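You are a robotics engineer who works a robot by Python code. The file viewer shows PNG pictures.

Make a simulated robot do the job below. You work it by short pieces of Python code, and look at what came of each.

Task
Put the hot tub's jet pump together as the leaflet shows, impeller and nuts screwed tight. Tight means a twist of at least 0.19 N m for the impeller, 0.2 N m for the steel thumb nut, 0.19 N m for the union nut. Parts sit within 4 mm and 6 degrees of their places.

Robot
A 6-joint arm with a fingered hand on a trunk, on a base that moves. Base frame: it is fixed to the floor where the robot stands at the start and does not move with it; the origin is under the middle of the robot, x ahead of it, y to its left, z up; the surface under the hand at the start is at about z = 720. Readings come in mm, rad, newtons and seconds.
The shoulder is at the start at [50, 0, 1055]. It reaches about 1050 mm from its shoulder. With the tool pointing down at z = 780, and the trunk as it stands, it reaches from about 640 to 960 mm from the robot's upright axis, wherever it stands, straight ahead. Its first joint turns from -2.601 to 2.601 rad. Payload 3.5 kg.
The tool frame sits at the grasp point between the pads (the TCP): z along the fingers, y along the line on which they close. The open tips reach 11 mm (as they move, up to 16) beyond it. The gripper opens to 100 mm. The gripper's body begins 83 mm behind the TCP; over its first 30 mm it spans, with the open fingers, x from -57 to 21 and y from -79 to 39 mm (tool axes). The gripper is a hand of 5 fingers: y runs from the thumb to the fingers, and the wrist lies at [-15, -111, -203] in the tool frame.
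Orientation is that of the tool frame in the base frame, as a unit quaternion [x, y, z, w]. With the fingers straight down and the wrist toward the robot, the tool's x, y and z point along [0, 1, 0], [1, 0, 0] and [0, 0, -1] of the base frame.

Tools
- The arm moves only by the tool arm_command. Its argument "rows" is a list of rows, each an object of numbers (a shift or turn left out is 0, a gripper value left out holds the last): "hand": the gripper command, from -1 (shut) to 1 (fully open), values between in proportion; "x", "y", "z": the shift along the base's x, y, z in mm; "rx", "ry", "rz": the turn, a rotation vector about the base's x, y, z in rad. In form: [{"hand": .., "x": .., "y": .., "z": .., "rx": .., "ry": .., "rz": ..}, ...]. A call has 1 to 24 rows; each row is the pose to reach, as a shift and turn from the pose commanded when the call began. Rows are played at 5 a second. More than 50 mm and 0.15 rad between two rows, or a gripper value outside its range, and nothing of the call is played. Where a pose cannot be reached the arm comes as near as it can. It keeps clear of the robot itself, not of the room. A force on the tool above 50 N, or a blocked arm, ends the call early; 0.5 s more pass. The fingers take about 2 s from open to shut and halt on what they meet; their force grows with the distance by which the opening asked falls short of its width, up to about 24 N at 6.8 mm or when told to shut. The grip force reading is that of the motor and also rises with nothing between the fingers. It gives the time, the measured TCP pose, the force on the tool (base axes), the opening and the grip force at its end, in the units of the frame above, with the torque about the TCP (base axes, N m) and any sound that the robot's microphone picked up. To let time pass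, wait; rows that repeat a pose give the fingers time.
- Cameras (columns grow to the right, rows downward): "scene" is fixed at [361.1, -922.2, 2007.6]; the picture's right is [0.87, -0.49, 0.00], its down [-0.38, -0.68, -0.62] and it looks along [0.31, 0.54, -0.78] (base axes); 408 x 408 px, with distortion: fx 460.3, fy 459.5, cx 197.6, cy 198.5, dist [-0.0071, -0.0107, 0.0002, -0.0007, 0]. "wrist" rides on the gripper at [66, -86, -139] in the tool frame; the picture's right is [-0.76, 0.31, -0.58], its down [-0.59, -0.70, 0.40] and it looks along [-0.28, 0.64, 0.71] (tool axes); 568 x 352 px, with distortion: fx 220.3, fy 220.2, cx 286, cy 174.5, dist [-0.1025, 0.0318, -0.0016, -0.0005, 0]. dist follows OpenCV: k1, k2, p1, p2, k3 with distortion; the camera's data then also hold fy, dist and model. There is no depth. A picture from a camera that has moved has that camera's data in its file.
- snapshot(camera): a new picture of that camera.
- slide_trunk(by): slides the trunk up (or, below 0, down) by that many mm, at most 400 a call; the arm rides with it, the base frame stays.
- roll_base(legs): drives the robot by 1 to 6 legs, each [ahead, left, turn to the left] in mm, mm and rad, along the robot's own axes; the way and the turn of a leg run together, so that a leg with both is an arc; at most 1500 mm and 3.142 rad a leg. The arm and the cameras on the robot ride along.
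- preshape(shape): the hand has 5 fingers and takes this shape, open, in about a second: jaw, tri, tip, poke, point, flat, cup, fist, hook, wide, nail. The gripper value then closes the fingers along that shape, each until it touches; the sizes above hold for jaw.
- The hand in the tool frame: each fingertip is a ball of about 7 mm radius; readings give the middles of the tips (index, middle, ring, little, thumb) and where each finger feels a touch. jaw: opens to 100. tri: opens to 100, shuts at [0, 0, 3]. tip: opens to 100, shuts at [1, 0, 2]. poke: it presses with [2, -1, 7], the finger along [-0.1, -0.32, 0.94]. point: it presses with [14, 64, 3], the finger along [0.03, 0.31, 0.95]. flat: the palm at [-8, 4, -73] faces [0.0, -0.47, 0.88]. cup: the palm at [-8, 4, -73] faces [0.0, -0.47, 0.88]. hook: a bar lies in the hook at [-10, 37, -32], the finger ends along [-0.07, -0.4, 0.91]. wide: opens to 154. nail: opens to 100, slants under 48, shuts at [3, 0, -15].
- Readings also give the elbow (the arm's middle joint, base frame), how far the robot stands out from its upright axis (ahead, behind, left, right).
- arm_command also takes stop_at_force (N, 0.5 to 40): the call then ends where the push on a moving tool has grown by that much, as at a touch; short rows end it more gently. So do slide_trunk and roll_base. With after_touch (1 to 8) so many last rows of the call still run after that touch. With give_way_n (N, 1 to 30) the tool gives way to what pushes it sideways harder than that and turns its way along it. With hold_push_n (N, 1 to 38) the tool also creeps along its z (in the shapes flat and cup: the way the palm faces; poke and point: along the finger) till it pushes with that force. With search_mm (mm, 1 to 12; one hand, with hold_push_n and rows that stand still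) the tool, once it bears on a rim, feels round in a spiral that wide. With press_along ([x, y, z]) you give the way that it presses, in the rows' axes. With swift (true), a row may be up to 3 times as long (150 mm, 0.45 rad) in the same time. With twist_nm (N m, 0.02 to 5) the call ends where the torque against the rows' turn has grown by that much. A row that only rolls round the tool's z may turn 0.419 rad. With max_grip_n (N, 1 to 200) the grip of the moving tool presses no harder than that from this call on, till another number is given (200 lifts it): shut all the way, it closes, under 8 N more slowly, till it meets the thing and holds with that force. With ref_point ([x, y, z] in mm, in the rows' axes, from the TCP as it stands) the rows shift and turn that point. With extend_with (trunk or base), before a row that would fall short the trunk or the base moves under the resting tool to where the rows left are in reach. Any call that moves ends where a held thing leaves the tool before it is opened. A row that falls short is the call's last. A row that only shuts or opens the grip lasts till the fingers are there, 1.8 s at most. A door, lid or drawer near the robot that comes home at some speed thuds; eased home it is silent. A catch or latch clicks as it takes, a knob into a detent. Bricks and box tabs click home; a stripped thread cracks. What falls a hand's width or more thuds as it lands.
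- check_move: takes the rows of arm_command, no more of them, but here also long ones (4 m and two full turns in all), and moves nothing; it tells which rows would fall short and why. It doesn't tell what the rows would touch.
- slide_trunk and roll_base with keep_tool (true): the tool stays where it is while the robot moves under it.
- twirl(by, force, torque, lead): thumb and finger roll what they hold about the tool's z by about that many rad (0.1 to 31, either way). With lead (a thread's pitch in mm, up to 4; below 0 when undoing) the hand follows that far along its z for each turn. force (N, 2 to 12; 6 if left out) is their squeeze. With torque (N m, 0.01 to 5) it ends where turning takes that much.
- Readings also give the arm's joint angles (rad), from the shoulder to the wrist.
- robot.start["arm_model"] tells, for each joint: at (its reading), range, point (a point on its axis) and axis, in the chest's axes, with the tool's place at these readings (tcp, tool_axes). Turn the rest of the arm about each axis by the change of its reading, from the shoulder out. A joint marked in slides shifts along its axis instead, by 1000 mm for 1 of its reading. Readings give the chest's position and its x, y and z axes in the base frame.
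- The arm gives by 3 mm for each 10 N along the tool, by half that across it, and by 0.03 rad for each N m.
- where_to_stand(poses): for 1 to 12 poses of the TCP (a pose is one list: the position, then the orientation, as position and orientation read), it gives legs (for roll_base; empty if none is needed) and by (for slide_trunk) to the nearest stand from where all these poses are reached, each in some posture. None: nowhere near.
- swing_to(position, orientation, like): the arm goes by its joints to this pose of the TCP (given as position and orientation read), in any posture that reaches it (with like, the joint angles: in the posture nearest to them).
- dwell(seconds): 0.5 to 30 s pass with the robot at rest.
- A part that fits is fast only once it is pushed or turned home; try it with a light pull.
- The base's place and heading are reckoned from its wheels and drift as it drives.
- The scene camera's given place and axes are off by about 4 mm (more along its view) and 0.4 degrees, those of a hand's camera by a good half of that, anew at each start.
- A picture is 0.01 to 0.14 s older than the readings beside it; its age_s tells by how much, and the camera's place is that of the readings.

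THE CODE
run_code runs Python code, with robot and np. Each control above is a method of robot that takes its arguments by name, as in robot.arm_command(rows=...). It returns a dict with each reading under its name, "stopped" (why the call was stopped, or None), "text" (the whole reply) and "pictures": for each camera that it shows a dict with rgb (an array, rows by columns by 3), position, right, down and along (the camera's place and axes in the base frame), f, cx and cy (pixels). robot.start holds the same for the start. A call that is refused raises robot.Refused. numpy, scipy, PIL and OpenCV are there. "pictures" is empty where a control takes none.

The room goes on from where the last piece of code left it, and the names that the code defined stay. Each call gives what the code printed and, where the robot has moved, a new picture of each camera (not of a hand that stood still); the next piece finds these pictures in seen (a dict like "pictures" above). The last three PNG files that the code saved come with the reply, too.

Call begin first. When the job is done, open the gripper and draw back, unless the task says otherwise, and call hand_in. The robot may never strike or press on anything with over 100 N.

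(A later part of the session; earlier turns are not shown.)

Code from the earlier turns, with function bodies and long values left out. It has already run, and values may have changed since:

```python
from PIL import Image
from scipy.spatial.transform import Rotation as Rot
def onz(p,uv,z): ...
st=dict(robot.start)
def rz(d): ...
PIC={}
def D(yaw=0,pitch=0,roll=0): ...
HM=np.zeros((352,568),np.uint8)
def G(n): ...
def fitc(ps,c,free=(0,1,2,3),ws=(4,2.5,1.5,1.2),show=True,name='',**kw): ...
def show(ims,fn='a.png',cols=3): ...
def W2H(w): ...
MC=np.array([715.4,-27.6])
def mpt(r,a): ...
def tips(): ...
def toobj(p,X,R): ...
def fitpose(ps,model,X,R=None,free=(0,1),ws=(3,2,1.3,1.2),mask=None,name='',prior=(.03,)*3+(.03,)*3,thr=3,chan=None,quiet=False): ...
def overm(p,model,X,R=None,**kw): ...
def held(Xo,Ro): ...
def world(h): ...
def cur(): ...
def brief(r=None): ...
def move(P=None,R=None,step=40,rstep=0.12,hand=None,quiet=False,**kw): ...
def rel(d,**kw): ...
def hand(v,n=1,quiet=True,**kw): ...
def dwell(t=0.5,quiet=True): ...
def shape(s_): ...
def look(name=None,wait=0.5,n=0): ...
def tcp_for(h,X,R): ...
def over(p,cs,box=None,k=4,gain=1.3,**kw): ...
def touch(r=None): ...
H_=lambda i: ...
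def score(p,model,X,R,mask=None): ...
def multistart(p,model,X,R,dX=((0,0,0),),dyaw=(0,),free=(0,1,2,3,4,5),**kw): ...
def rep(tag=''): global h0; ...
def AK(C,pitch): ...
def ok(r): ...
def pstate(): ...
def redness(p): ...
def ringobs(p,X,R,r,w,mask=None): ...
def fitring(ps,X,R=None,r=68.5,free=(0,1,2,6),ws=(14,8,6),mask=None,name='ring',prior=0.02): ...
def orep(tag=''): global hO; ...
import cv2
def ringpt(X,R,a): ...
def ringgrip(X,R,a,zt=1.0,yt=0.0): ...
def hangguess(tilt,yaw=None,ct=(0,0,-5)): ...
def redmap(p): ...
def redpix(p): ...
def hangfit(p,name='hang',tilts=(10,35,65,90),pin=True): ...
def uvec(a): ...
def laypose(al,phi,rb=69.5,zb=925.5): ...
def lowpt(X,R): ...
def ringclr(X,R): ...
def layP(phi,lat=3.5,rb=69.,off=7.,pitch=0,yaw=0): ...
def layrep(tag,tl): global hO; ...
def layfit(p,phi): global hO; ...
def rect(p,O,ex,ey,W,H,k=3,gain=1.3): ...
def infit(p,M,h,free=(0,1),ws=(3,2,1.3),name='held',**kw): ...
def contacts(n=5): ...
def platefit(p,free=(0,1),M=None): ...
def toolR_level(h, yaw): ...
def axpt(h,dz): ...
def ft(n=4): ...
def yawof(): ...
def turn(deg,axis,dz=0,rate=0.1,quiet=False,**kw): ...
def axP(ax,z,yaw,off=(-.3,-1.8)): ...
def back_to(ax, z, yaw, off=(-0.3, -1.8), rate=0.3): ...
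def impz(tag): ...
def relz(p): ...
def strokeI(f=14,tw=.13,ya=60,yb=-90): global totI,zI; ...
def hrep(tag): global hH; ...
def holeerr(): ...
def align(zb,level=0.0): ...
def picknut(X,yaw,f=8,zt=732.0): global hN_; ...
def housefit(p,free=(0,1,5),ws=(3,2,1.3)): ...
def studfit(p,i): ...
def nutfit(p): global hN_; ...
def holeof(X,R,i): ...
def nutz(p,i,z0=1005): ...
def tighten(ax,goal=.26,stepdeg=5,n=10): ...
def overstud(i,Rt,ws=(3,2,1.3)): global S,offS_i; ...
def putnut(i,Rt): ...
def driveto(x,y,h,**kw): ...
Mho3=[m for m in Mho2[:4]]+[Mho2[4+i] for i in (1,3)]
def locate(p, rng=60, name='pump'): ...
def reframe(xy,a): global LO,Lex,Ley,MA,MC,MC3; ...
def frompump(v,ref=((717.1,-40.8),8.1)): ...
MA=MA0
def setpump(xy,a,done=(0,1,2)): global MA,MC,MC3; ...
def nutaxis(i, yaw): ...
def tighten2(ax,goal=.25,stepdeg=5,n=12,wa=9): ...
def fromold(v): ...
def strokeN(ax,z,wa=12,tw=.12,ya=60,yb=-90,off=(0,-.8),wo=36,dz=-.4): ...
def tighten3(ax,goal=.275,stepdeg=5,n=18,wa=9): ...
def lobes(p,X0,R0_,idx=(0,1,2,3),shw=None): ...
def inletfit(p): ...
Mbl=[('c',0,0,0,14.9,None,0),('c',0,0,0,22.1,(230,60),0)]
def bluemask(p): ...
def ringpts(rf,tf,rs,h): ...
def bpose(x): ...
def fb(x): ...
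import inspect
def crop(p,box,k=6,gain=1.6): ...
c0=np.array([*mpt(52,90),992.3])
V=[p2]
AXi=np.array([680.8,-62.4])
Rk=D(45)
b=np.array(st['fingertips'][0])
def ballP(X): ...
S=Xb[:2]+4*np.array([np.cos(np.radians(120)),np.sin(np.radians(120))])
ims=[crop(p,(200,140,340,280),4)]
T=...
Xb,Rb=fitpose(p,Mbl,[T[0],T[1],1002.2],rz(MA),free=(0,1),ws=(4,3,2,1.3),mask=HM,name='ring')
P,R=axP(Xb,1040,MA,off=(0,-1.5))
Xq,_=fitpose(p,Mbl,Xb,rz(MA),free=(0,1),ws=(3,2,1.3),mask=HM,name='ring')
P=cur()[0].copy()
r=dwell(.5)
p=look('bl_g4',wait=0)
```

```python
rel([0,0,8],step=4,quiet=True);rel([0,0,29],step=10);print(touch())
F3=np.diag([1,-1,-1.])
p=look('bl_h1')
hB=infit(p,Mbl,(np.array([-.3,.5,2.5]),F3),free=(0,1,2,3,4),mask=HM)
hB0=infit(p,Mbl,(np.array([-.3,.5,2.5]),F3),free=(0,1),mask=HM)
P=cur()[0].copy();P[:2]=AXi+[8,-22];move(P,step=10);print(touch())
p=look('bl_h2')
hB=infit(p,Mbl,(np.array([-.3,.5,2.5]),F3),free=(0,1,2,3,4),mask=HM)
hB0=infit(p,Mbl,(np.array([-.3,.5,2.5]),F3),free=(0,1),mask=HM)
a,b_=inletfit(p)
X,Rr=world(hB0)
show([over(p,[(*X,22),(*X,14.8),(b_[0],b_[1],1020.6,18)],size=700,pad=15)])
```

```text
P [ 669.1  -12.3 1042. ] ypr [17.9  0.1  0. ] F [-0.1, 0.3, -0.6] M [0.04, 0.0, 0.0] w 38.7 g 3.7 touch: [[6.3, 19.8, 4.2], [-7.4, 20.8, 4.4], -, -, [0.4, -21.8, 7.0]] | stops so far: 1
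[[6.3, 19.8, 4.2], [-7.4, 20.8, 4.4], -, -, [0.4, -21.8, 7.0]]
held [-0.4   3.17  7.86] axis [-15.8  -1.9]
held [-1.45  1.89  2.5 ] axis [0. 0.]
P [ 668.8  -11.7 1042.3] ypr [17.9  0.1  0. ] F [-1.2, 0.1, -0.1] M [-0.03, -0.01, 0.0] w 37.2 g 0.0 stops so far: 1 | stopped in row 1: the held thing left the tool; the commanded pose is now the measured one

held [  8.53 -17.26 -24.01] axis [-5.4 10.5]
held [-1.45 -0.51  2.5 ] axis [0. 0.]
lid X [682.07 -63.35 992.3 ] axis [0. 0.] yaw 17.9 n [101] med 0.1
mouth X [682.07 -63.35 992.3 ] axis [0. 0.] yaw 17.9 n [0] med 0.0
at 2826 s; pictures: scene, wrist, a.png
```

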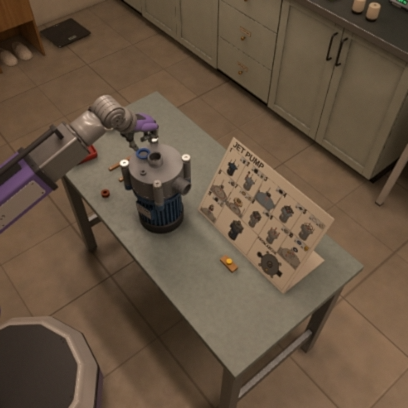

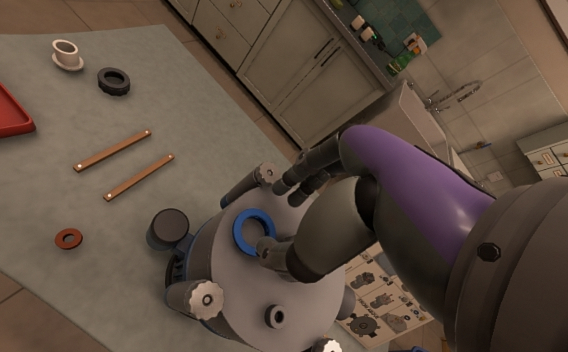

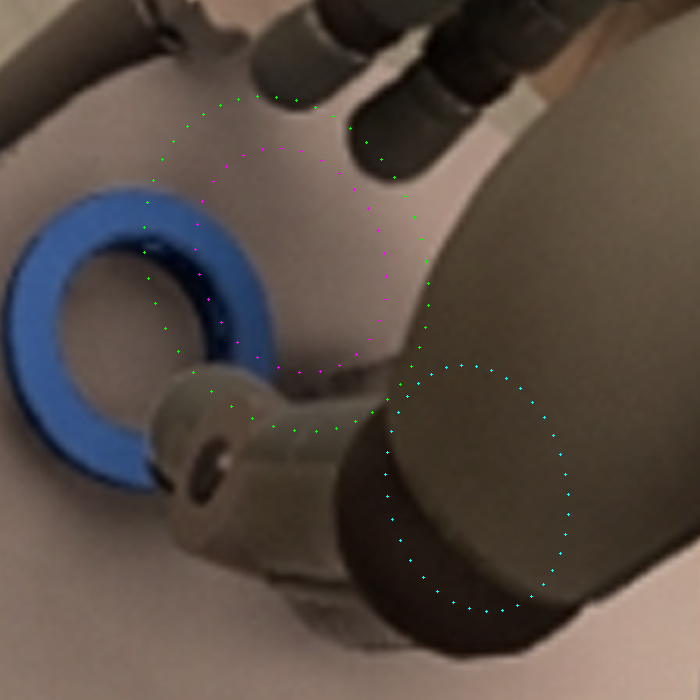

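```python
hand(W2H(58),3,max_grip_n=200)
move([665,-35,1060],D(MA),quiet=True)
p=look('bl_f5')
X0=onz(PIC['bl_h2'] if False else G('bl_h2'),np.array([254.5,231.5]),1002);print(X0)
Xb,Rb=fitpose(p,Mbl,[X0[0],X0[1],1002.0],rz(MA),free=(0,1),ws=(4,3,2,1.3),mask=HM,name='ring');inletfit(p)
d=Xb[:2]-MC;print(np.linalg.norm(d),np.degrees(np.arctan2(d[1],d[0]))-MA)
show([over(p,[(*Xb,22),(*Xb,14.8)],size=600,pad=25),over(G('bl_h1'),[(669,-12,1038,22)],size=600,pad=25)])
```

```text
[ 665.54  -13.95 1002.  ]
ring X [ 667.19  -13.48 1002.  ] axis [0. 0.] yaw 17.9 n [124] med 0.14
lid X [682.36 -63.15 992.3 ] axis [0. 0.] yaw 17.9 n [104] med 0.12
mouth X [681.65 -62.8  992.3 ] axis [0. 0.] yaw 17.9 n [21] med 0.08
50.95419750373542 87.93714631404981
at 2829 s; pictures: scene, wrist, a.png
```

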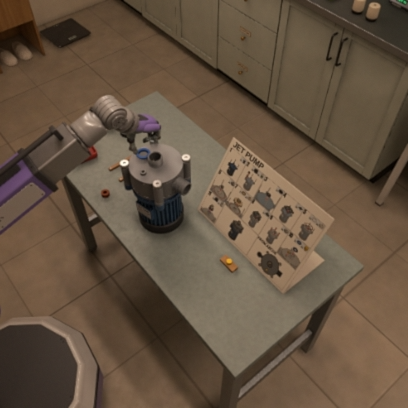

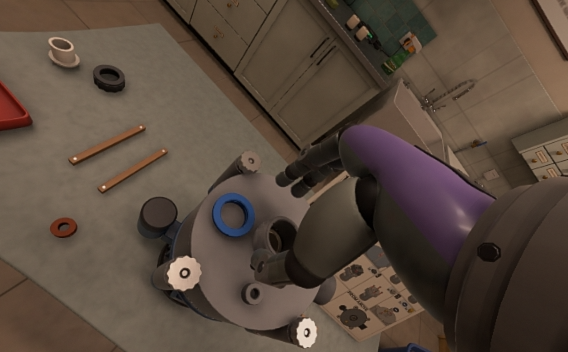

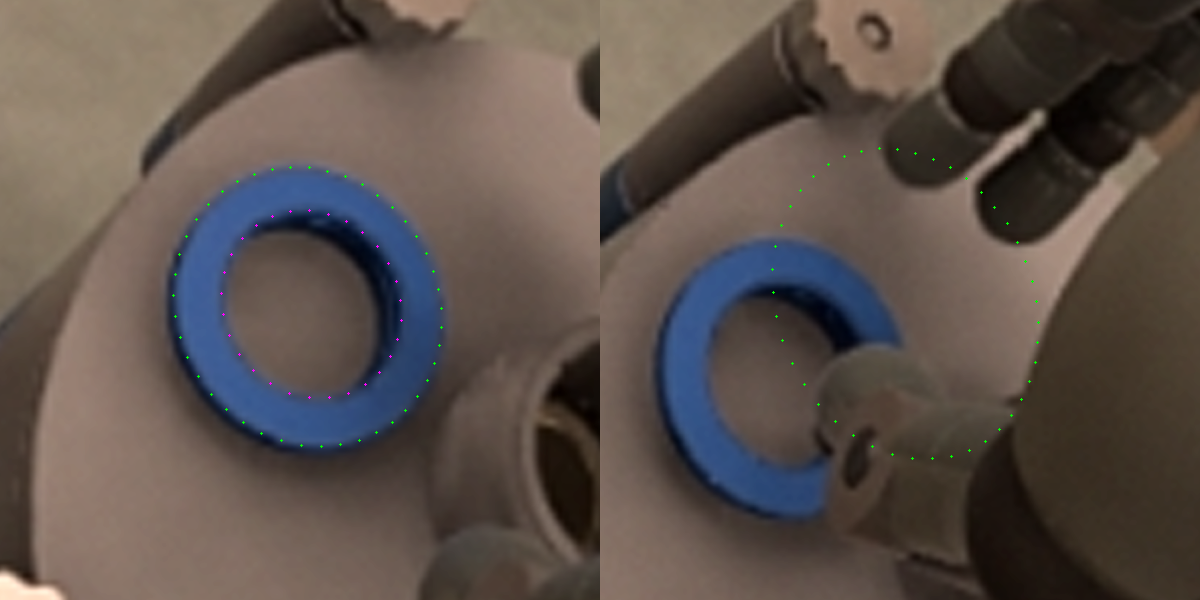

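```python
P,R=axP(Xb,1030,MA,off=(-.3,-.3));move(P,R,quiet=True)
P[2]=1014;move(P,R,step=8,quiet=True);hand(W2H(46),3)
p=look('bl_g5');Xq,_=fitpose(p,Mbl,Xb,rz(MA),free=(0,1),ws=(3,2,1.3),mask=HM,name='ring');print(held(Xq,np.eye(3))[0],st['fingertips'])
P,R=axP(Xq,1005,MA,off=(-.3,-.3));move(P,R,step=3,stop_at_force=2)
for k in range(6):
    a=ft(2);print(cur()[0],touch())
    if a[2]>1.3: break
    rel([0,0,-.6],quiet=True)
p=look('bl_g6')
c3=fitc([G('bl_f5'),p],[*Xq,14.8],ws=(2,1.2),name='ring inner',mask=HM)
show([over(p,[(*Xq,22),(*Xq,14.8)],size=600,pad=25)])
```

```text
ring X [ 666.8   -13.85 1002.  ] axis [0. 0.] yaw 17.9 n [83] med 0.21
[-0.55 -0.67 11.69] [[9.1, 29.9, 3.8], [-9.1, 29.8, 3.7], [-25.0, -17.0, -41.7], [-33.2, -15.4, -49.1], [0.9, -31.3, 3.0]]
P [ 667.2  -13.5 1004.9] ypr [17.9  0.   0. ] F [0.2, 0.3, 0.3] M [-0.01, -0.02, 0.01] w 45.8 g 0.0 stops so far: 1
F [-0.01 -0.04  0.07] M [-0.01 -0.02 -0.01]
[ 667.54  -13.58 1004.82] 
F [ 0.03  0.12 -0.01] M [ 0.03 -0.03  0.02]
[ 667.59  -13.54 1004.47] 
F [-0.24 -0.02 -0.06] M [-0.01  0.01 -0.01]
[ 667.59  -13.32 1003.72] 
F [ 0.01 -0.11  0.34] M [0.02 0.04 0.  ]
[ 667.59  -13.32 1003.12] 
F [-0.24  0.02  1.78] M [0.01 0.04 0.01]
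[ 667.63  -12.79 1002.41] 
ring inner [669.57 -14.   997.41  15.02] n [58, 38] med 0.2
at 2841 s; pictures: scene, wrist, a.png
```

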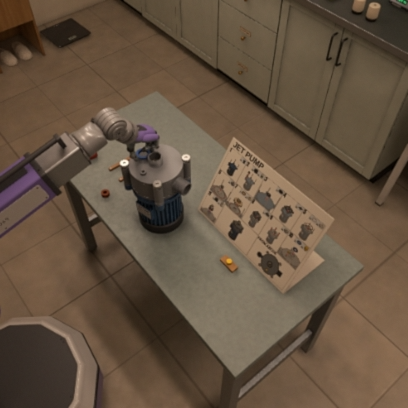

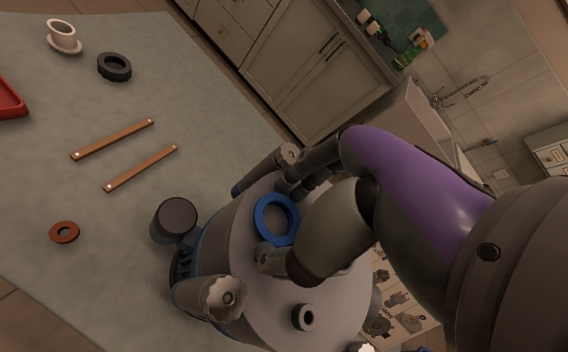

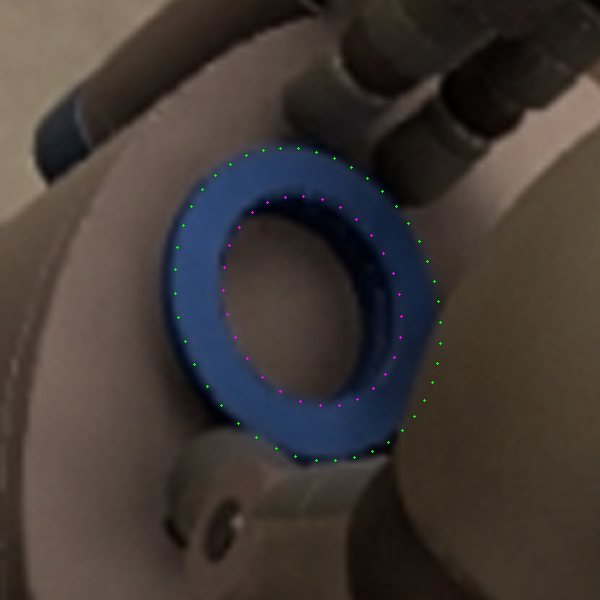

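```python
r=hand(W2H(37),4,quiet=False,max_grip_n=4.5);r=dwell(.5);brief(r);print(st['fingertips'])
rel([0,0,6],step=3);
for i in range(3): r=dwell(.7);print(touch(),st['gripper_width'],st['grip_force'])
p=look('bl_h3',wait=0)
hB=infit(p,Mbl,(np.array([-.3,.5,1.]),F3),free=(0,1,2,3,4),mask=HM)
hB0=infit(p,Mbl,(np.array([-.3,.5,1.]),F3),free=(0,1),mask=HM)
X,Rr=world(hB0)
show([over(p,[(*X,22),(*X,14.8)],size=600,pad=25)])
```

```text
P [ 667.6  -12.7 1002.4] ypr [17.9  0.1  0. ] F [-0.1, 0.3, 6.5] M [0.0, -0.03, -0.01] w 34.0 g 0.3 mean force: [0.21, 0.24, 1.96] | stops so far: 1
P [ 667.6  -12.6 1002.4] ypr [17.9  0.1  0. ] F [-0.4, 0.2, 3.9] M [0.0, -0.02, -0.01] w 36.3 g 1.1 mean force: [0.84, 0.0, 3.28] | stops so far: 1
[[9.0, 25.1, 4.2], [-8.6, 26.0, 3.5], [-22.5, -18.3, -43.9], [-33.2, -16.6, -50.8], [-0.2, -27.1, 3.5]]
P [ 667.6  -14.9 1008.3] ypr [17.9  0.1  0. ] F [-0.1, 0.6, 0.0] M [0.0, 0.0, 0.0] w 36.0 g 0.2 stops so far: 1
 36.0 0.8
 36.0 0.5
 36.0 1.1
held [-5.09  2.52  6.69] axis [-3.2 -0.9]
held [-3.56 -0.58  1.  ] axis [0. 0.]
at 2846 s; pictures: scene, wrist, a.png
```

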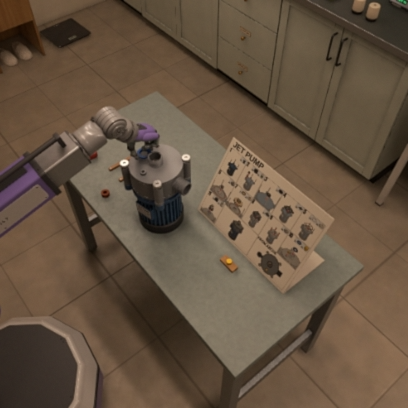

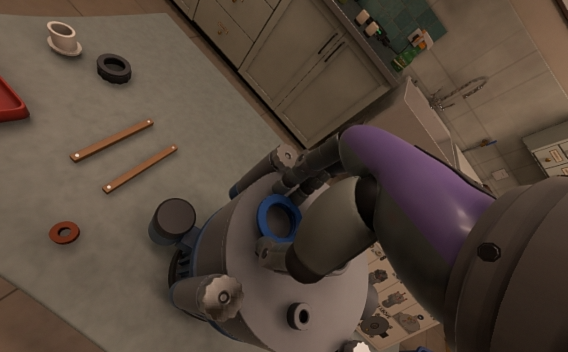

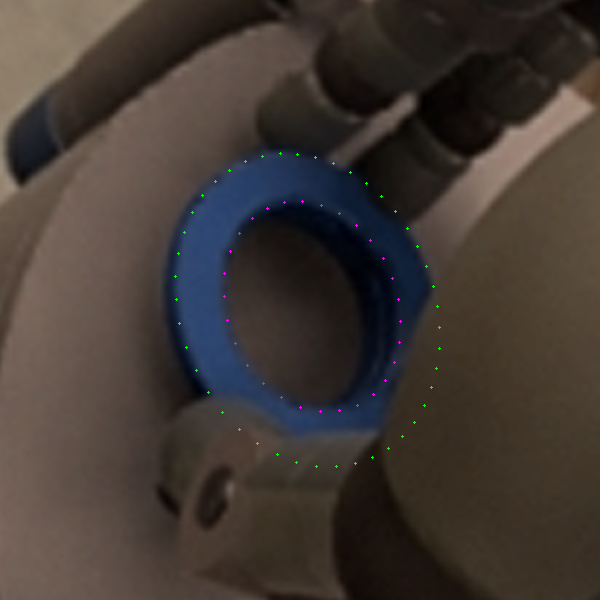

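```python
rel([0,0,5],step=3)
q=look('bl_h4');s=robot.snapshot(camera='scene')['pictures']['scene']
show([crop(p,(235,170,325,260),6),crop(q,(235,170,325,260),6),crop(s,(120,125,174,179),10)])
print(st['text'])
```

```text
P [ 667.6  -14.8 1013.2] ypr [17.9  0.1  0. ] F [0.2, -0.1, 0.3] M [-0.01, 0.02, 0.04] w 36.0 g 0.2 stops so far: 1
time: 2847.2
position: [667.5, -14.4, 1014.2]
orientation: [0.588, 0.809, -0.001, -0.001]
ft_force: [0.0, 0.0, 0.8]
mean force: [-0.12, -0.08, -0.15]
moment: [-0.01, -0.02, 0.01]
gripper_width: 36.0
grip_force: 0.9
shape: tri
fingertips: [[9.0, 25.1, 4.2], [-8.7, 24.8, 4.0], [-23.6, -17.7, -42.7], [-32.2, -16.0, -50.1], [-0.2, -27.1, 3.5]]
joint angles: [-0.108, 1.822, 0.0, 0.086, 0.147, -1.194, -0.234]
elbow: [467.0, -70.1, 1194.8]
trunk travel left (down, up): [-573.0, 137.0]
robot x, y, heading: [-33.3, -108.3, -0.02]
stands out: [757.0, 318.0, 312.0, 310.0]
chest position: [-29.9, -109.6, 1077.9]
chest axes: [[0.9998, -0.0202, -0.0008], [0.0202, 0.9998, -0.0008], [0.0008, 0.0008, 1.0]]
stops so far: 1
at 2847 s; pictures: scene, wrist, a.png
```

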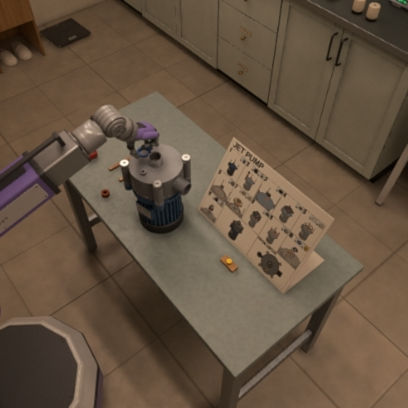

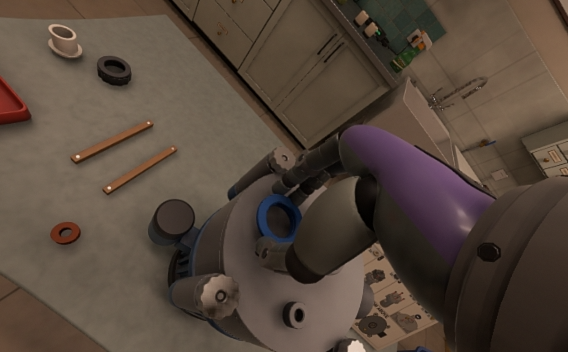

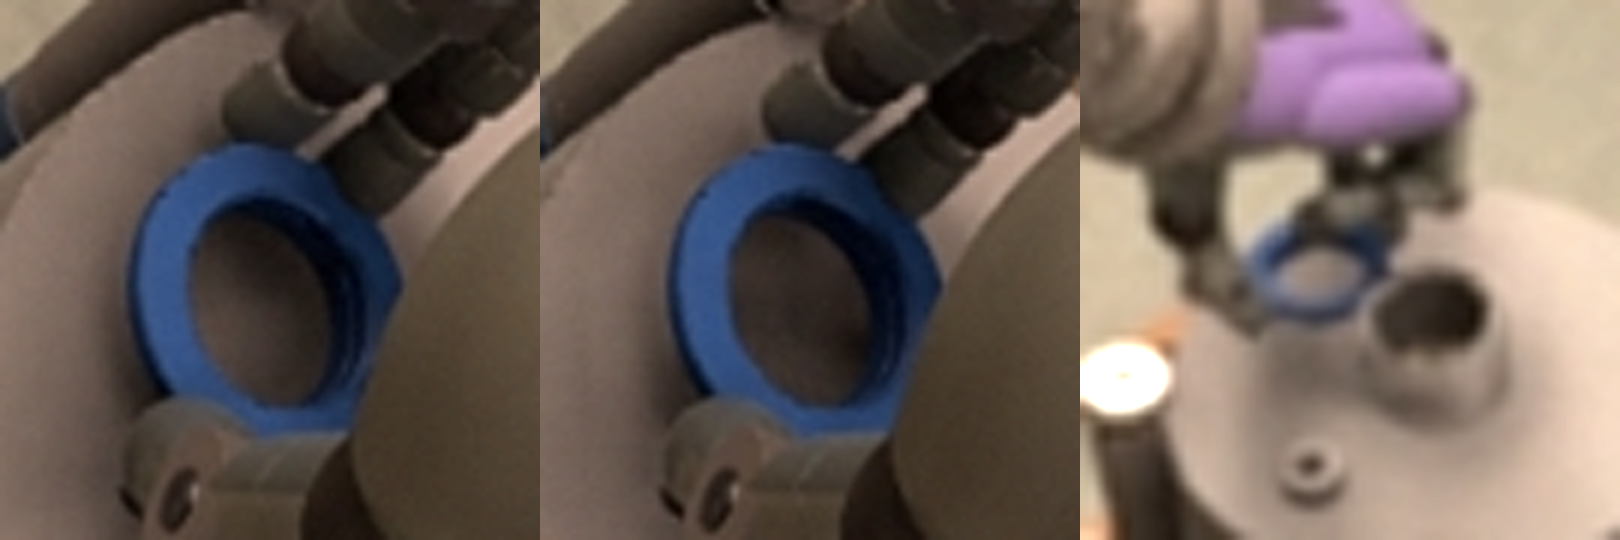

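```python
# ring shape from the free views on the lid
VV=V+[G('bl_f1')]
for nm,c,kw in (('top in',[661.2,-11.1,1002.1,14.9],dict()),('top out far',[661.2,-11.1,1002.1,22],dict(arc='far')),):
    fitc(VV,c,free=(0,1,3),ws=(1.5,1.2),name=nm,mask=HM,**kw)
fitc(VV,[661.2,-11.1,992.5,15],free=(2,),ws=(2,1.2),name='bottom in far',mask=HM,arc='far',pol=-1)
fitc(VV,[661.2,-11.1,999,22],free=(2,),ws=(2,1.2),name='flange under near',mask=HM,arc='near',pol=1)
show([over(G('bl_o12'),[(*c0,21.5)],box=(240,190,300,240),k=14,gain=2)])
```

```text
top in [ 661.16  -10.94 1002.1    14.74] n [56, 64, 45, 59, 55] med 0.32
top out far [ 661.53  -11.21 1002.1    22.11] n [46, 54, 35, 51, 45] med 0.31
bottom in far [661.2  -11.1  992.64  15.  ] n [30, 35, 23, 27, 27] med 0.22
flange under near [661.2  -11.1  998.25  22.  ] n [38, 47, 33, 26, 38] med 0.2
at 2847 s; pictures: a.png
```

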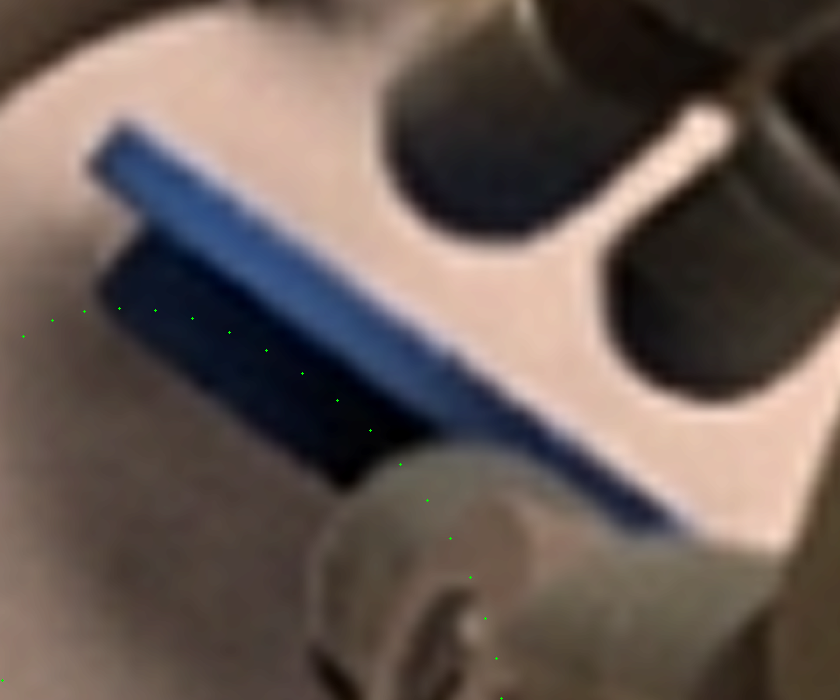

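```python
Mbl2=[('c',0,0,0,14.8,None,0),('c',0,0,0,22.1,'far',0),('c',0,0,-3.7,22.1,'near',0),('c',0,0,-9.6,14.8,'far',0)]
HM2=HM.copy();cv2.fillPoly(HM2.view(np.uint8) if HM2.dtype==bool else HM2,[np.array([[252,240],[262,234],[272,235],[281,240],[294,239],[300,216],[320,216],[320,280],[252,280]])],1)
ims=[]
for z0 in (-6,-3,0):
    h0=(np.array([-5.09,2.52,6.69])+(np.array([66,-86,-139])-[-5.09,2.52,6.69])*(6.69-z0)/145.7,F3)
    hh=infit(q,Mbl2,h0,free=(0,1,2,3,4),mask=HM2,ws=(2,1.5,1.2))
X,Rr=world(hh)
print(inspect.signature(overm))
ft_=np.array(st['fingertips'])[[0,1,4]];loc=(ft_-hh[0])@hh[1];print('balls in ring frame r,z',np.c_[np.hypot(loc[:,0],loc[:,1]),loc[:,2]].round(1))
qq=toobj(q,X,Rr);show([over(qq,[(0,0,0,22.1),(0,0,0,14.8),(0,0,-9.6,14.8),(0,0,-3.7,22.1)],size=800,gain=2,pad=8)])
```

```text
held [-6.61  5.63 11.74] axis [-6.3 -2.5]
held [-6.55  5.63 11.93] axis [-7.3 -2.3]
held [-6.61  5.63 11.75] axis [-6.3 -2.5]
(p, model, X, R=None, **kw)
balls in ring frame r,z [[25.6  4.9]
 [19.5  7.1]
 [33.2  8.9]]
at 2847 s; pictures: a.png
```

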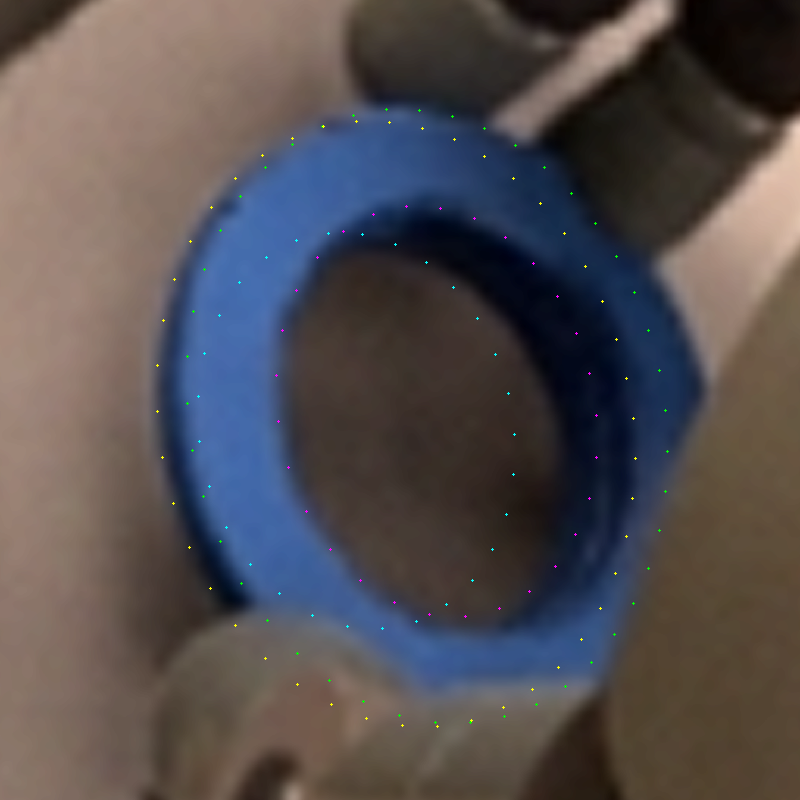

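```python
import io,contextlib
def multifit(p,M,starts,mask,free=(0,1,2,3,4),ws=(2,1.5,1.2),top=4):
    out=[]
    for h0 in starts:
        with contextlib.redirect_stdout(io.StringIO()): hh=infit(p,M,h0,free=free,mask=mask,ws=ws)
        X,Rr=world(hh);out.append((score(p,M,X,Rr,mask),hh))
    out.sort(key=lambda a:-a[0])
    for s_,hh in out[:top]: print(round(s_,2),hh[0].round(2),(hh[1][:2,2]*57.3).round(1))
    return out[0][1]
rng=np.random.default_rng(0)
starts=[(np.array([rng.uniform(-7,0),rng.uniform(-4,2),rng.uniform(-6,1)]),Rot.from_rotvec(np.radians([rng.uniform(-8,8),rng.uniform(-8,8),0])).as_matrix()@F3) for _ in range(30)]
hh=multifit(q,Mbl2,starts,HM2)
X,Rr=world(hh)
ft_=np.array(st['fingertips'])[[0,1,4]];loc=(ft_-hh[0])@hh[1];print('balls in ring frame r,z',np.c_[np.hypot(loc[:,0],loc[:,1]),loc[:,2]].round(1))
qq=toobj(q,X,Rr);show([over(qq,[(0,0,0,22.1),(0,0,0,14.8),(0,0,-9.6,14.8),(0,0,-3.7,22.1)],size=800,gain=2,pad=8)])
```

```text
86 [-6.36  5.34 11.58] [-7.8 -1.9]
86 [-6.39  5.35 11.47] [-7.3 -2.1]
86 [-6.58  5.64 11.92] [-7.1 -2.3]
85 [-6.46  5.46 11.69] [-7.3 -2. ]
balls in ring frame r,z [[25.7  4.5]
 [19.8  7.2]
 [33.   8.3]]
at 2847 s; pictures: a.png
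```

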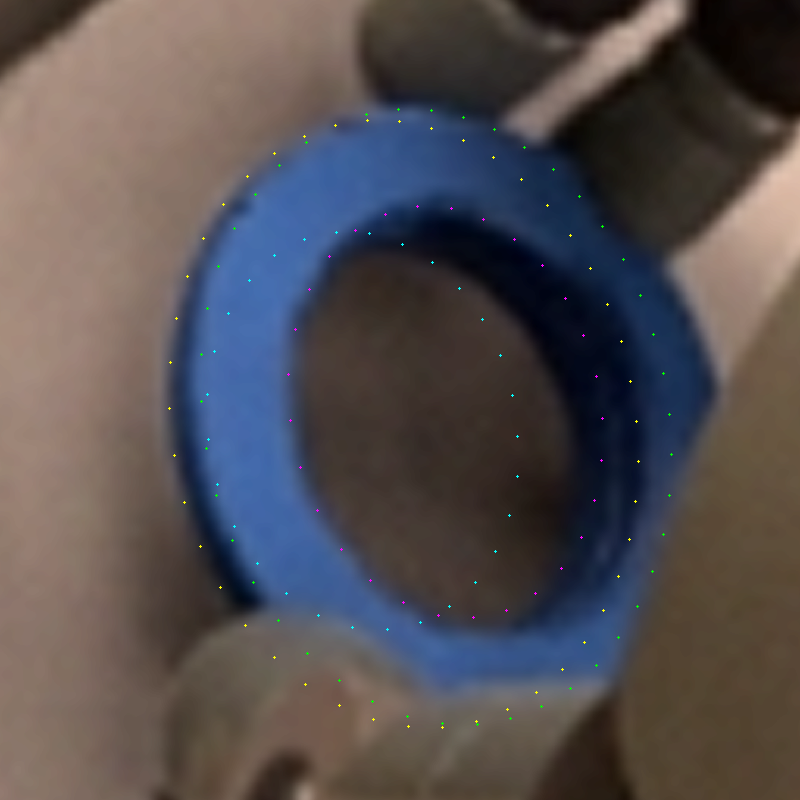

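```python
def toolrect(p,z,P=None,R=None,h=40,k=8,gain=2.2):
    if P is None: P,R=cur()
    O=P+R@np.array([h,h,z]);im=rect(p,O,-R[:,0],-R[:,1],2*h,2*h,k=k,gain=gain)
    return im
def mark(im,xy,r,col=(0,255,0),h=40,k=8):
    im=np.ascontiguousarray(im);cv2.circle(im,(int((h-xy[0])*k),int((h-xy[1])*k)),int(r*k),col,1);return im
ims=[]
for z in (-3,2):
    im=toolrect(q,z)
    for t in np.array(st['fingertips'])[[0,1,4]]: im=mark(im,t,7,(255,255,0))
    im=mark(im,(0,0),22);im=mark(im,(0,0),14.8);ims.append(im)
show(ims,cols=2)
m=np.dstack([HM2[170:270,230:330]*80]*3).astype(np.uint8);Image.fromarray(cv2.resize(np.clip(q['rgb'][170:270,230:330].astype(int)*1.5+m,0,255).astype(np.uint8),None,fx=6,fy=6,interpolation=cv2.INTER_NEAREST)).save('b.png')
```

```text
at 2847 s; pictures: a.png, b.png
```

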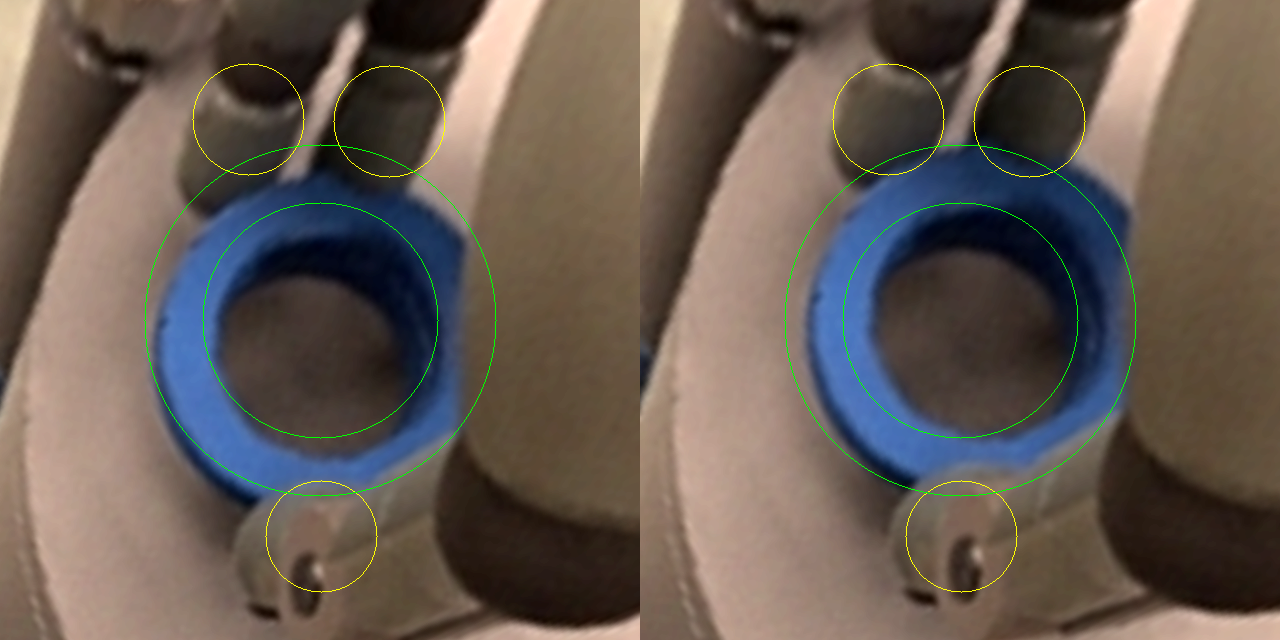

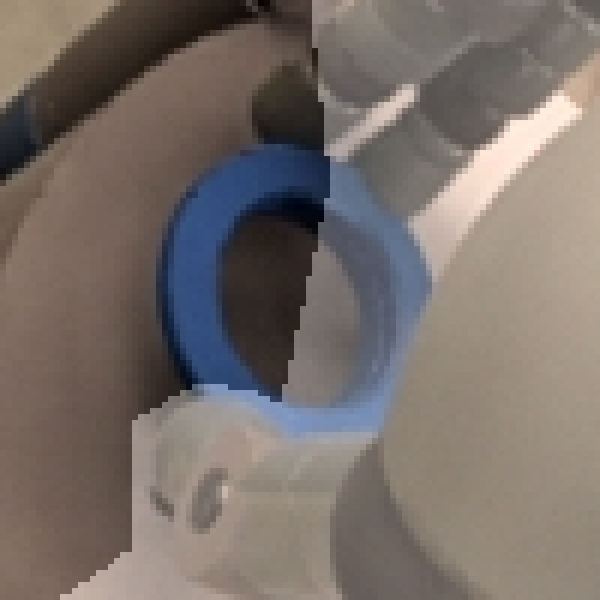

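```python
HM3=np.zeros(HM.shape,np.uint8)
cv2.fillPoly(HM3,[np.array([[252,240],[262,234],[272,235],[281,240],[292,239],[296,226],[301,214],[312,194],[330,180],[567,100],[567,351],[252,351]])],1)
cv2.fillPoly(HM3,[np.array([[284,196],[292,208],[299,209],[330,185],[340,120],[270,180],[272,192]])],1)
HM3=HM3.astype(bool)
hh=multifit(q,Mbl2,starts[:15],HM3)
X,Rr=world(hh)
ft_=np.array(st['fingertips'])[[0,1,4]];loc=(ft_-hh[0])@hh[1];print('balls in ring frame r,z',np.c_[np.hypot(loc[:,0],loc[:,1]),loc[:,2]].round(1))
qq=toobj(q,X,Rr);show([over(qq,[(0,0,0,22.1),(0,0,0,14.8),(0,0,-9.6,14.8),(0,0,-3.7,22.1)],size=800,gain=2,pad=8)])
```

```text
114 [-5.33  1.97  5.38] [ 1.2 -1.6]
114 [-4.57  1.17  3.84] [ 0.7 -1.1]
113 [-4.8   1.41  4.3 ] [ 0.9 -1.2]
80 [-0.19 -5.06 -2.54] [ 3.7 -7.2]
balls in ring frame r,z [[27.2  0.8]
 [23.1  0.7]
 [29.4  2.8]]
at 2847 s; pictures: a.png
```

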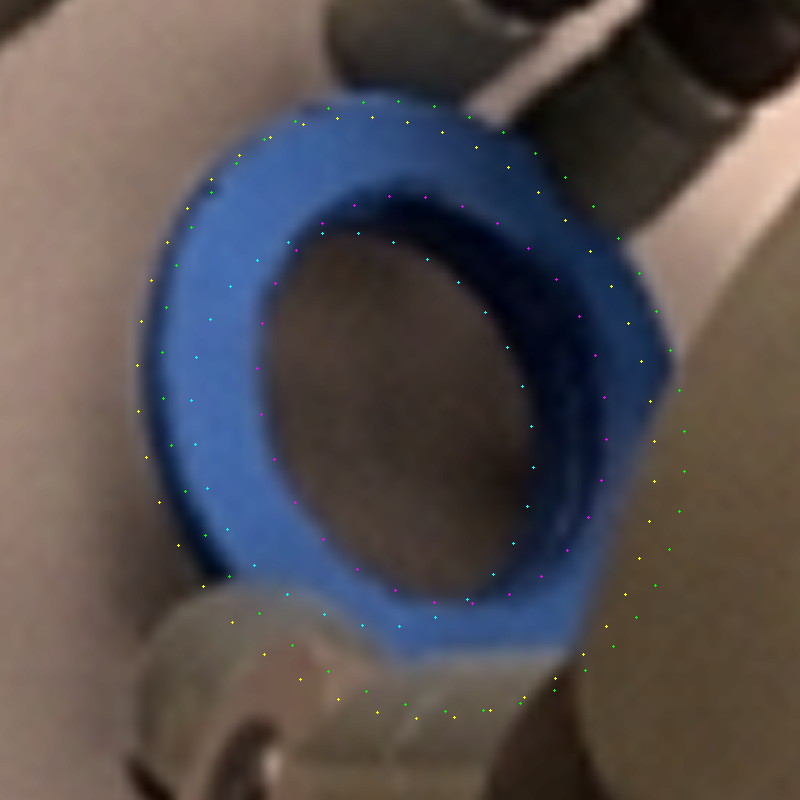

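```python
def intool(p):
    # camera in tool frame (z up), independent of the present pose
    P,R=cur();ref=toobj(q,*(_P,_R@F3));o=dict(ref);o['rgb']=p['rgb'];return o
_P,_R=cur()
for nm in ('bl_g6','bl_g4','bl_g3','bl_g1','bl_h3','bl_h4'):
    o=intool(PIC[nm]);res=[]
    for x0 in (0,-3.5):
        X,Rr=fitpose(o,Mbl2,F3@np.array([x0,0,2.]),np.eye(3),free=(0,1,2),ws=(3,2,1.5,1.2,1.2),mask=HM3,quiet=True,prior=(.003,)*6)
        X1,_=fitpose(o,Mbl2,F3@np.array([x0,0,1.]),np.eye(3),free=(0,1),ws=(3,2,1.5,1.2),mask=HM3,quiet=True)
        res.append((score(o,Mbl2,X,Rr,HM3),(F3@X).round(2).tolist(),(F3@X1).round(2).tolist()))
    print(nm,max(res))
```

```text
bl_g6 (np.int64(135), [-1.09, 0.18, 2.62], [-0.47, -0.76, 1.0])
bl_g4 (np.int64(121), [-0.69, 0.72, 3.14], [0.16, -0.6, 1.0])
bl_g3 (np.int64(144), [-0.94, -0.66, 5.79], [-0.65, -1.33, 1.0])
bl_g1 (np.int64(120), [-2.33, -1.56, 2.61], [-1.75, -2.56, 1.0])
bl_h3 (np.int64(103), [-4.64, 1.12, 3.77], [-3.43, -0.38, 1.0])
bl_h4 (np.int64(116), [-4.16, 0.63, 2.79], [-3.38, -0.3, 1.0])
at 2847 s; pictures: none, as the robot has not moved
```

```python
P=cur()[0].copy();P[2]=1041;move(P,step=7)
hB=(np.array([-4.2,.7,2.8]),F3)
R=D(MA);Pt=tcp_for(hB,[AXi[0]+.3,AXi[1]-.2,1020.4+9.6+7.5],R)
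move(Pt+[4,-14,0],R,step=8);p1=look('bl_i1')
def ringheld(p,h0):
    o=intool(p);X,Rr=fitpose(o,Mbl2,F3@h0,np.eye(3),free=(0,1,2),ws=(2,1.5,1.2,1.2),mask=HM3,quiet=True,prior=(.003,)*6)
    X1,R1=fitpose(o,Mbl2,F3@h0,np.eye(3),free=(0,1,3,4),ws=(2,1.5,1.2),mask=HM3,quiet=True);print('ring in tool',(F3@X).round(2),'| fixed z',(F3@X1).round(2),(R1[:2,2]*57.3).round(1),score(o,Mbl2,X1,R1,HM3));return F3@X1
h1=ringheld(p1,hB[0])
lid=fitpose(p1,Mho3[:1],[*MC,992.3],rz(MA),free=(0,1),ws=(3,2,1.3),mask=HM,name='lid')[0]
move(Pt,R,step=5);p2=look('bl_i2');h2=ringheld(p2,hB[0])
lid=fitpose(p2,Mho3[:1],[*MC,992.3],rz(MA),free=(0,1),ws=(3,2,1.3),mask=HM,name='lid')[0]
X,_=world((h2,F3));print(X)
show([over(p_,[(*AXi,1020.4,18),(*AXi,1020.4,21)],size=700,gain=2,pad=18) for p_ in (p1,p2)],cols=2)
```

```text
P [ 667.7  -14.4 1041.1] ypr [17.9  0.1  0. ] F [0.3, -0.4, -0.3] M [0.0, 0.02, -0.01] w 36.0 g 0.3 stops so far: 1
P [ 683.1  -72.6 1040.3] ypr [17.9  0.   0. ] F [0.1, -0.3, 0.1] M [-0.01, -0.01, 0.02] w 36.0 g 0.4 stops so far: 1
ring in tool [-4.25  0.62  3.  ] | fixed z [-4.19  0.64  2.8 ] [1.1 1. ] 112
lid X [682.8  -63.86 992.3 ] axis [0. 0.] yaw 17.9 n [114] med 0.3
P [ 679.1  -59.  1040.4] ypr [17.9  0.   0. ] F [0.1, -0.7, -0.7] M [0.01, 0.0, 0.0] w 36.0 g 0.5 stops so far: 1
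ring in tool [-4.38  0.87  3.61] | fixed z [-3.98  0.31  2.8 ] [-0.4 -2.1] 119
lid X [682.63 -63.35 992.3 ] axis [0. 0.] yaw 17.9 n [113] med 0.23
[ 680.59  -62.83 1037.62]
at 2852 s; pictures: scene, wrist, a.png
```

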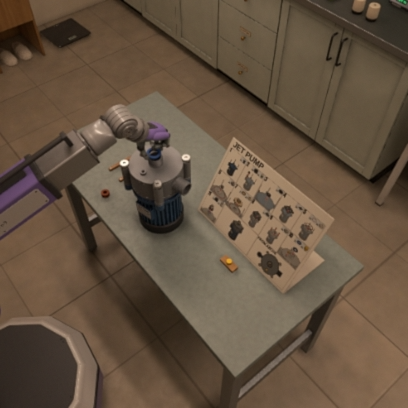

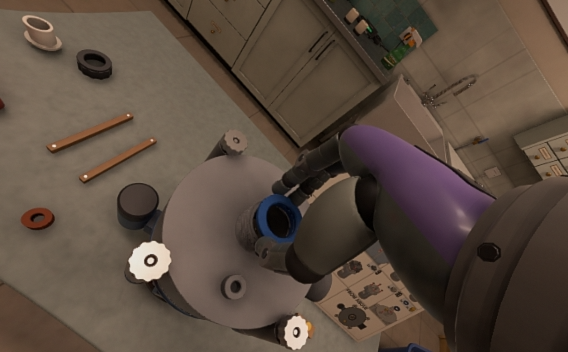

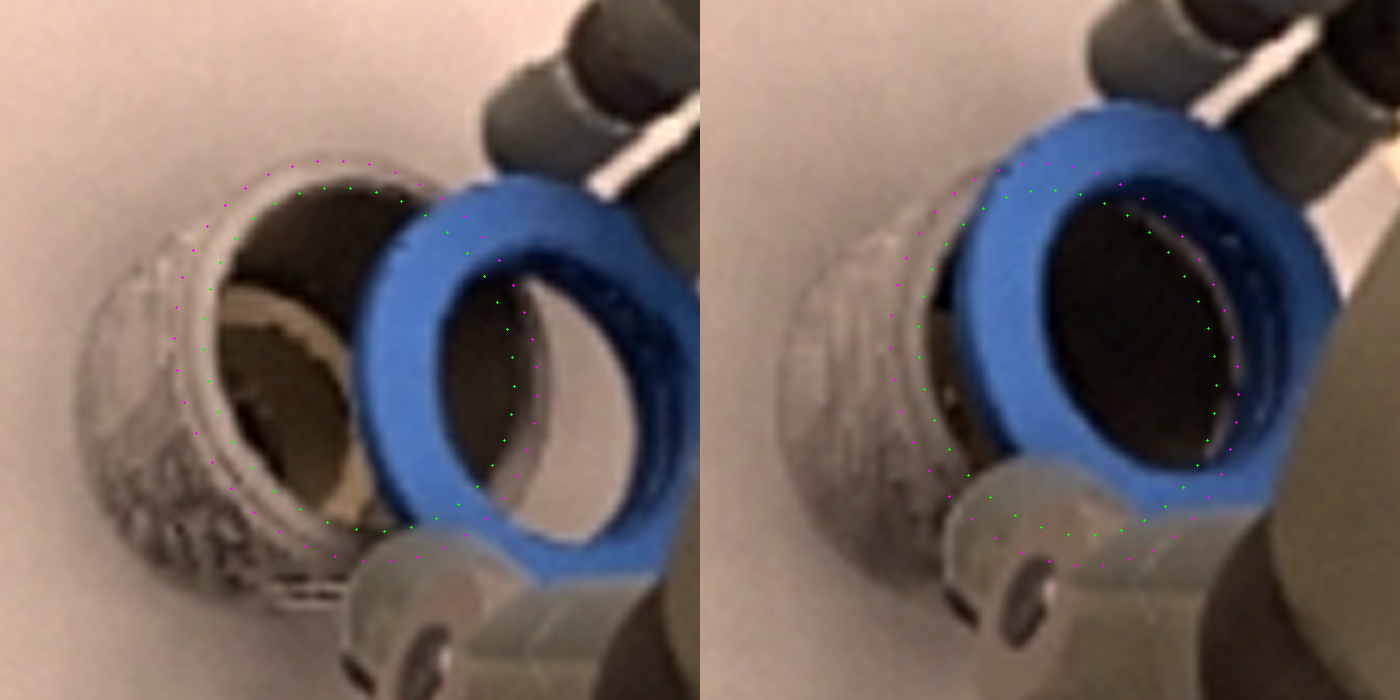

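```python
print(Mho3)
Mlid=[Mho3[0]]
for nm,p_ in [('V%d'%i,v) for i,v in enumerate(V)]+[('i1',p1),('i2',p2)]:
    fitpose(p_,Mlid,[*MC,992.3],rz(MA),free=(0,1,2),ws=(3,2,1.3,1.2),mask=HM,name=nm,prior=(.003,)*6)
bm=cv2.dilate((bluemask(p1)>.15).astype(np.uint8),np.ones((5,5),np.uint8))>0
c=fitc(p1,[681.5,-63,1020.4,17.94],free=(0,1),ws=(2,1.3,1.2),name='mouth',mask=bm|HM3,pol=1)
c=fitc(p1,[681.5,-63,1020.4,17.94],free=(0,1,2),ws=(2,1.3,1.2),name='mouth',mask=bm|HM3,pol=1)
bm=cv2.dilate((bluemask(p2)>.15).astype(np.uint8),np.ones((3,3),np.uint8))>0
c=fitc(p2,[681.5,-63,1020.4,17.94],free=(0,1),ws=(2,1.3,1.2),name='mouth',mask=bm|HM3,pol=1)
Z=[];
for i in range(6): Z.append(dwell(.5)['position'])
print(np.mean(Z,0),cur()[0])
```

```text
[('c', 0, 0, 0, 83, None, 0), ('c', 0, 0, 28.7, 18.05, None, 1), ('c', -55.2, 0, 10, 4.65, None, 1), ('c', -55.2, 0, 10, 9.05, None, 0), ('c', np.float64(-65.97306268470487), np.float64(65.97306268470489), 0, 13.1, None, 0), ('c', np.float64(65.97306268470487), np.float64(-65.9730626847049), 0, 13.1, None, 0)]
V0 X [681.43 -62.6  992.42] axis [0. 0.] yaw 17.9 n [107] med 0.15
V1 X [681.78 -62.27 991.39] axis [0. 0.] yaw 17.9 n [124] med 0.18
V2 X [680.85 -61.74 991.87] axis [0. 0.] yaw 17.9 n [93] med 0.11
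V3 X [681.3  -62.97 991.26] axis [0. 0.] yaw 17.9 n [154] med 0.14
i1 X [682.9  -63.77 991.36] axis [0. 0.] yaw 17.9 n [114] med 0.12
i2 X [682.7  -63.39 991.55] axis [0. 0.] yaw 17.9 n [114] med 0.16
mouth [ 682.06  -62.59 1020.4    17.94] n [43] med 0.19
mouth [ 678.29  -62.28 1026.88   17.94] n [49] med 0.08
mouth [ 681.62  -62.54 1020.4    17.94] n [25] med 0.09
[ 678.9  -59.8 1040.8] [ 679.08  -59.13 1040.43]
at 2855 s; pictures: scene, wrist
```

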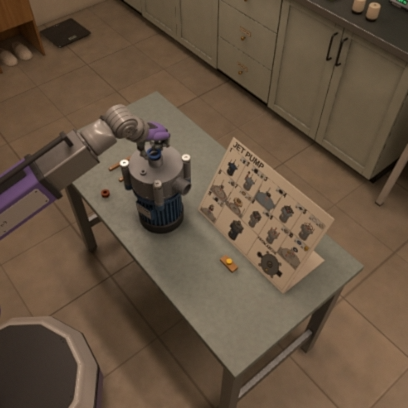

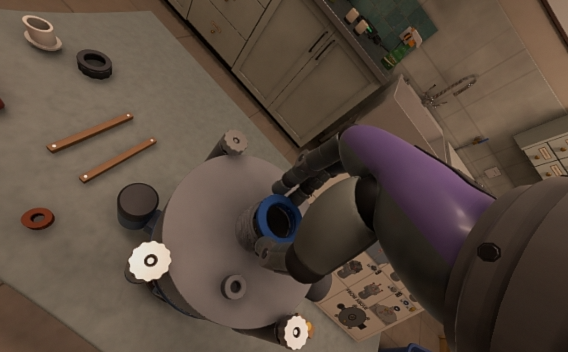

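```python
def mouthfit(p,c0_=(681.8,-62.8),k=3):
    bm=cv2.dilate((bluemask(p)>.15).astype(np.uint8),np.ones((k,k),np.uint8))>0
    return fitc(p,[*c0_,1020.4,17.94],free=(0,1),ws=(2,1.3,1.2),name='mouth',mask=bm|HM3,pol=1)
r=rel([1.1,-.1,-5],step=2,stop_at_force=1.5)
p3=look('bl_i3');h3=ringheld(p3,hB[0]);lid=fitpose(p3,Mlid,[*MC,992.3],rz(MA),free=(0,1),ws=(3,2,1.3),mask=HM,name='lid')[0]
X,_=world((h3,F3));print('ring',X)
try: c=mouthfit(p3)
except Exception as e: print(e)
show([over(p3,[(lid[0]-.7,lid[1]+.5,1020.4,18),(lid[0]-.7,lid[1]+.5,1020.4,21),(X[0],X[1],X[2]-9.6,17.3)],size=800,gain=2,pad=12)])
```

```text
P [ 680.1  -59.2 1035.3] ypr [17.9  0.   0. ] F [0.6, -0.4, -0.5] M [-0.01, 0.0, -0.01] w 36.0 g 0.1 stops so far: 1
ring in tool [-4.24  0.69  3.15] | fixed z [-4.09  0.55  2.8 ] [0.6 0.8] 108
lid X [682.74 -63.22 992.3 ] axis [0. 0.] yaw 17.9 n [107] med 0.35
ring [ 681.85  -62.97 1032.38]
mouth [ 681.68  -62.08 1020.4    17.94] n [12] med 0.11
at 2857 s; pictures: scene, wrist, a.png
```

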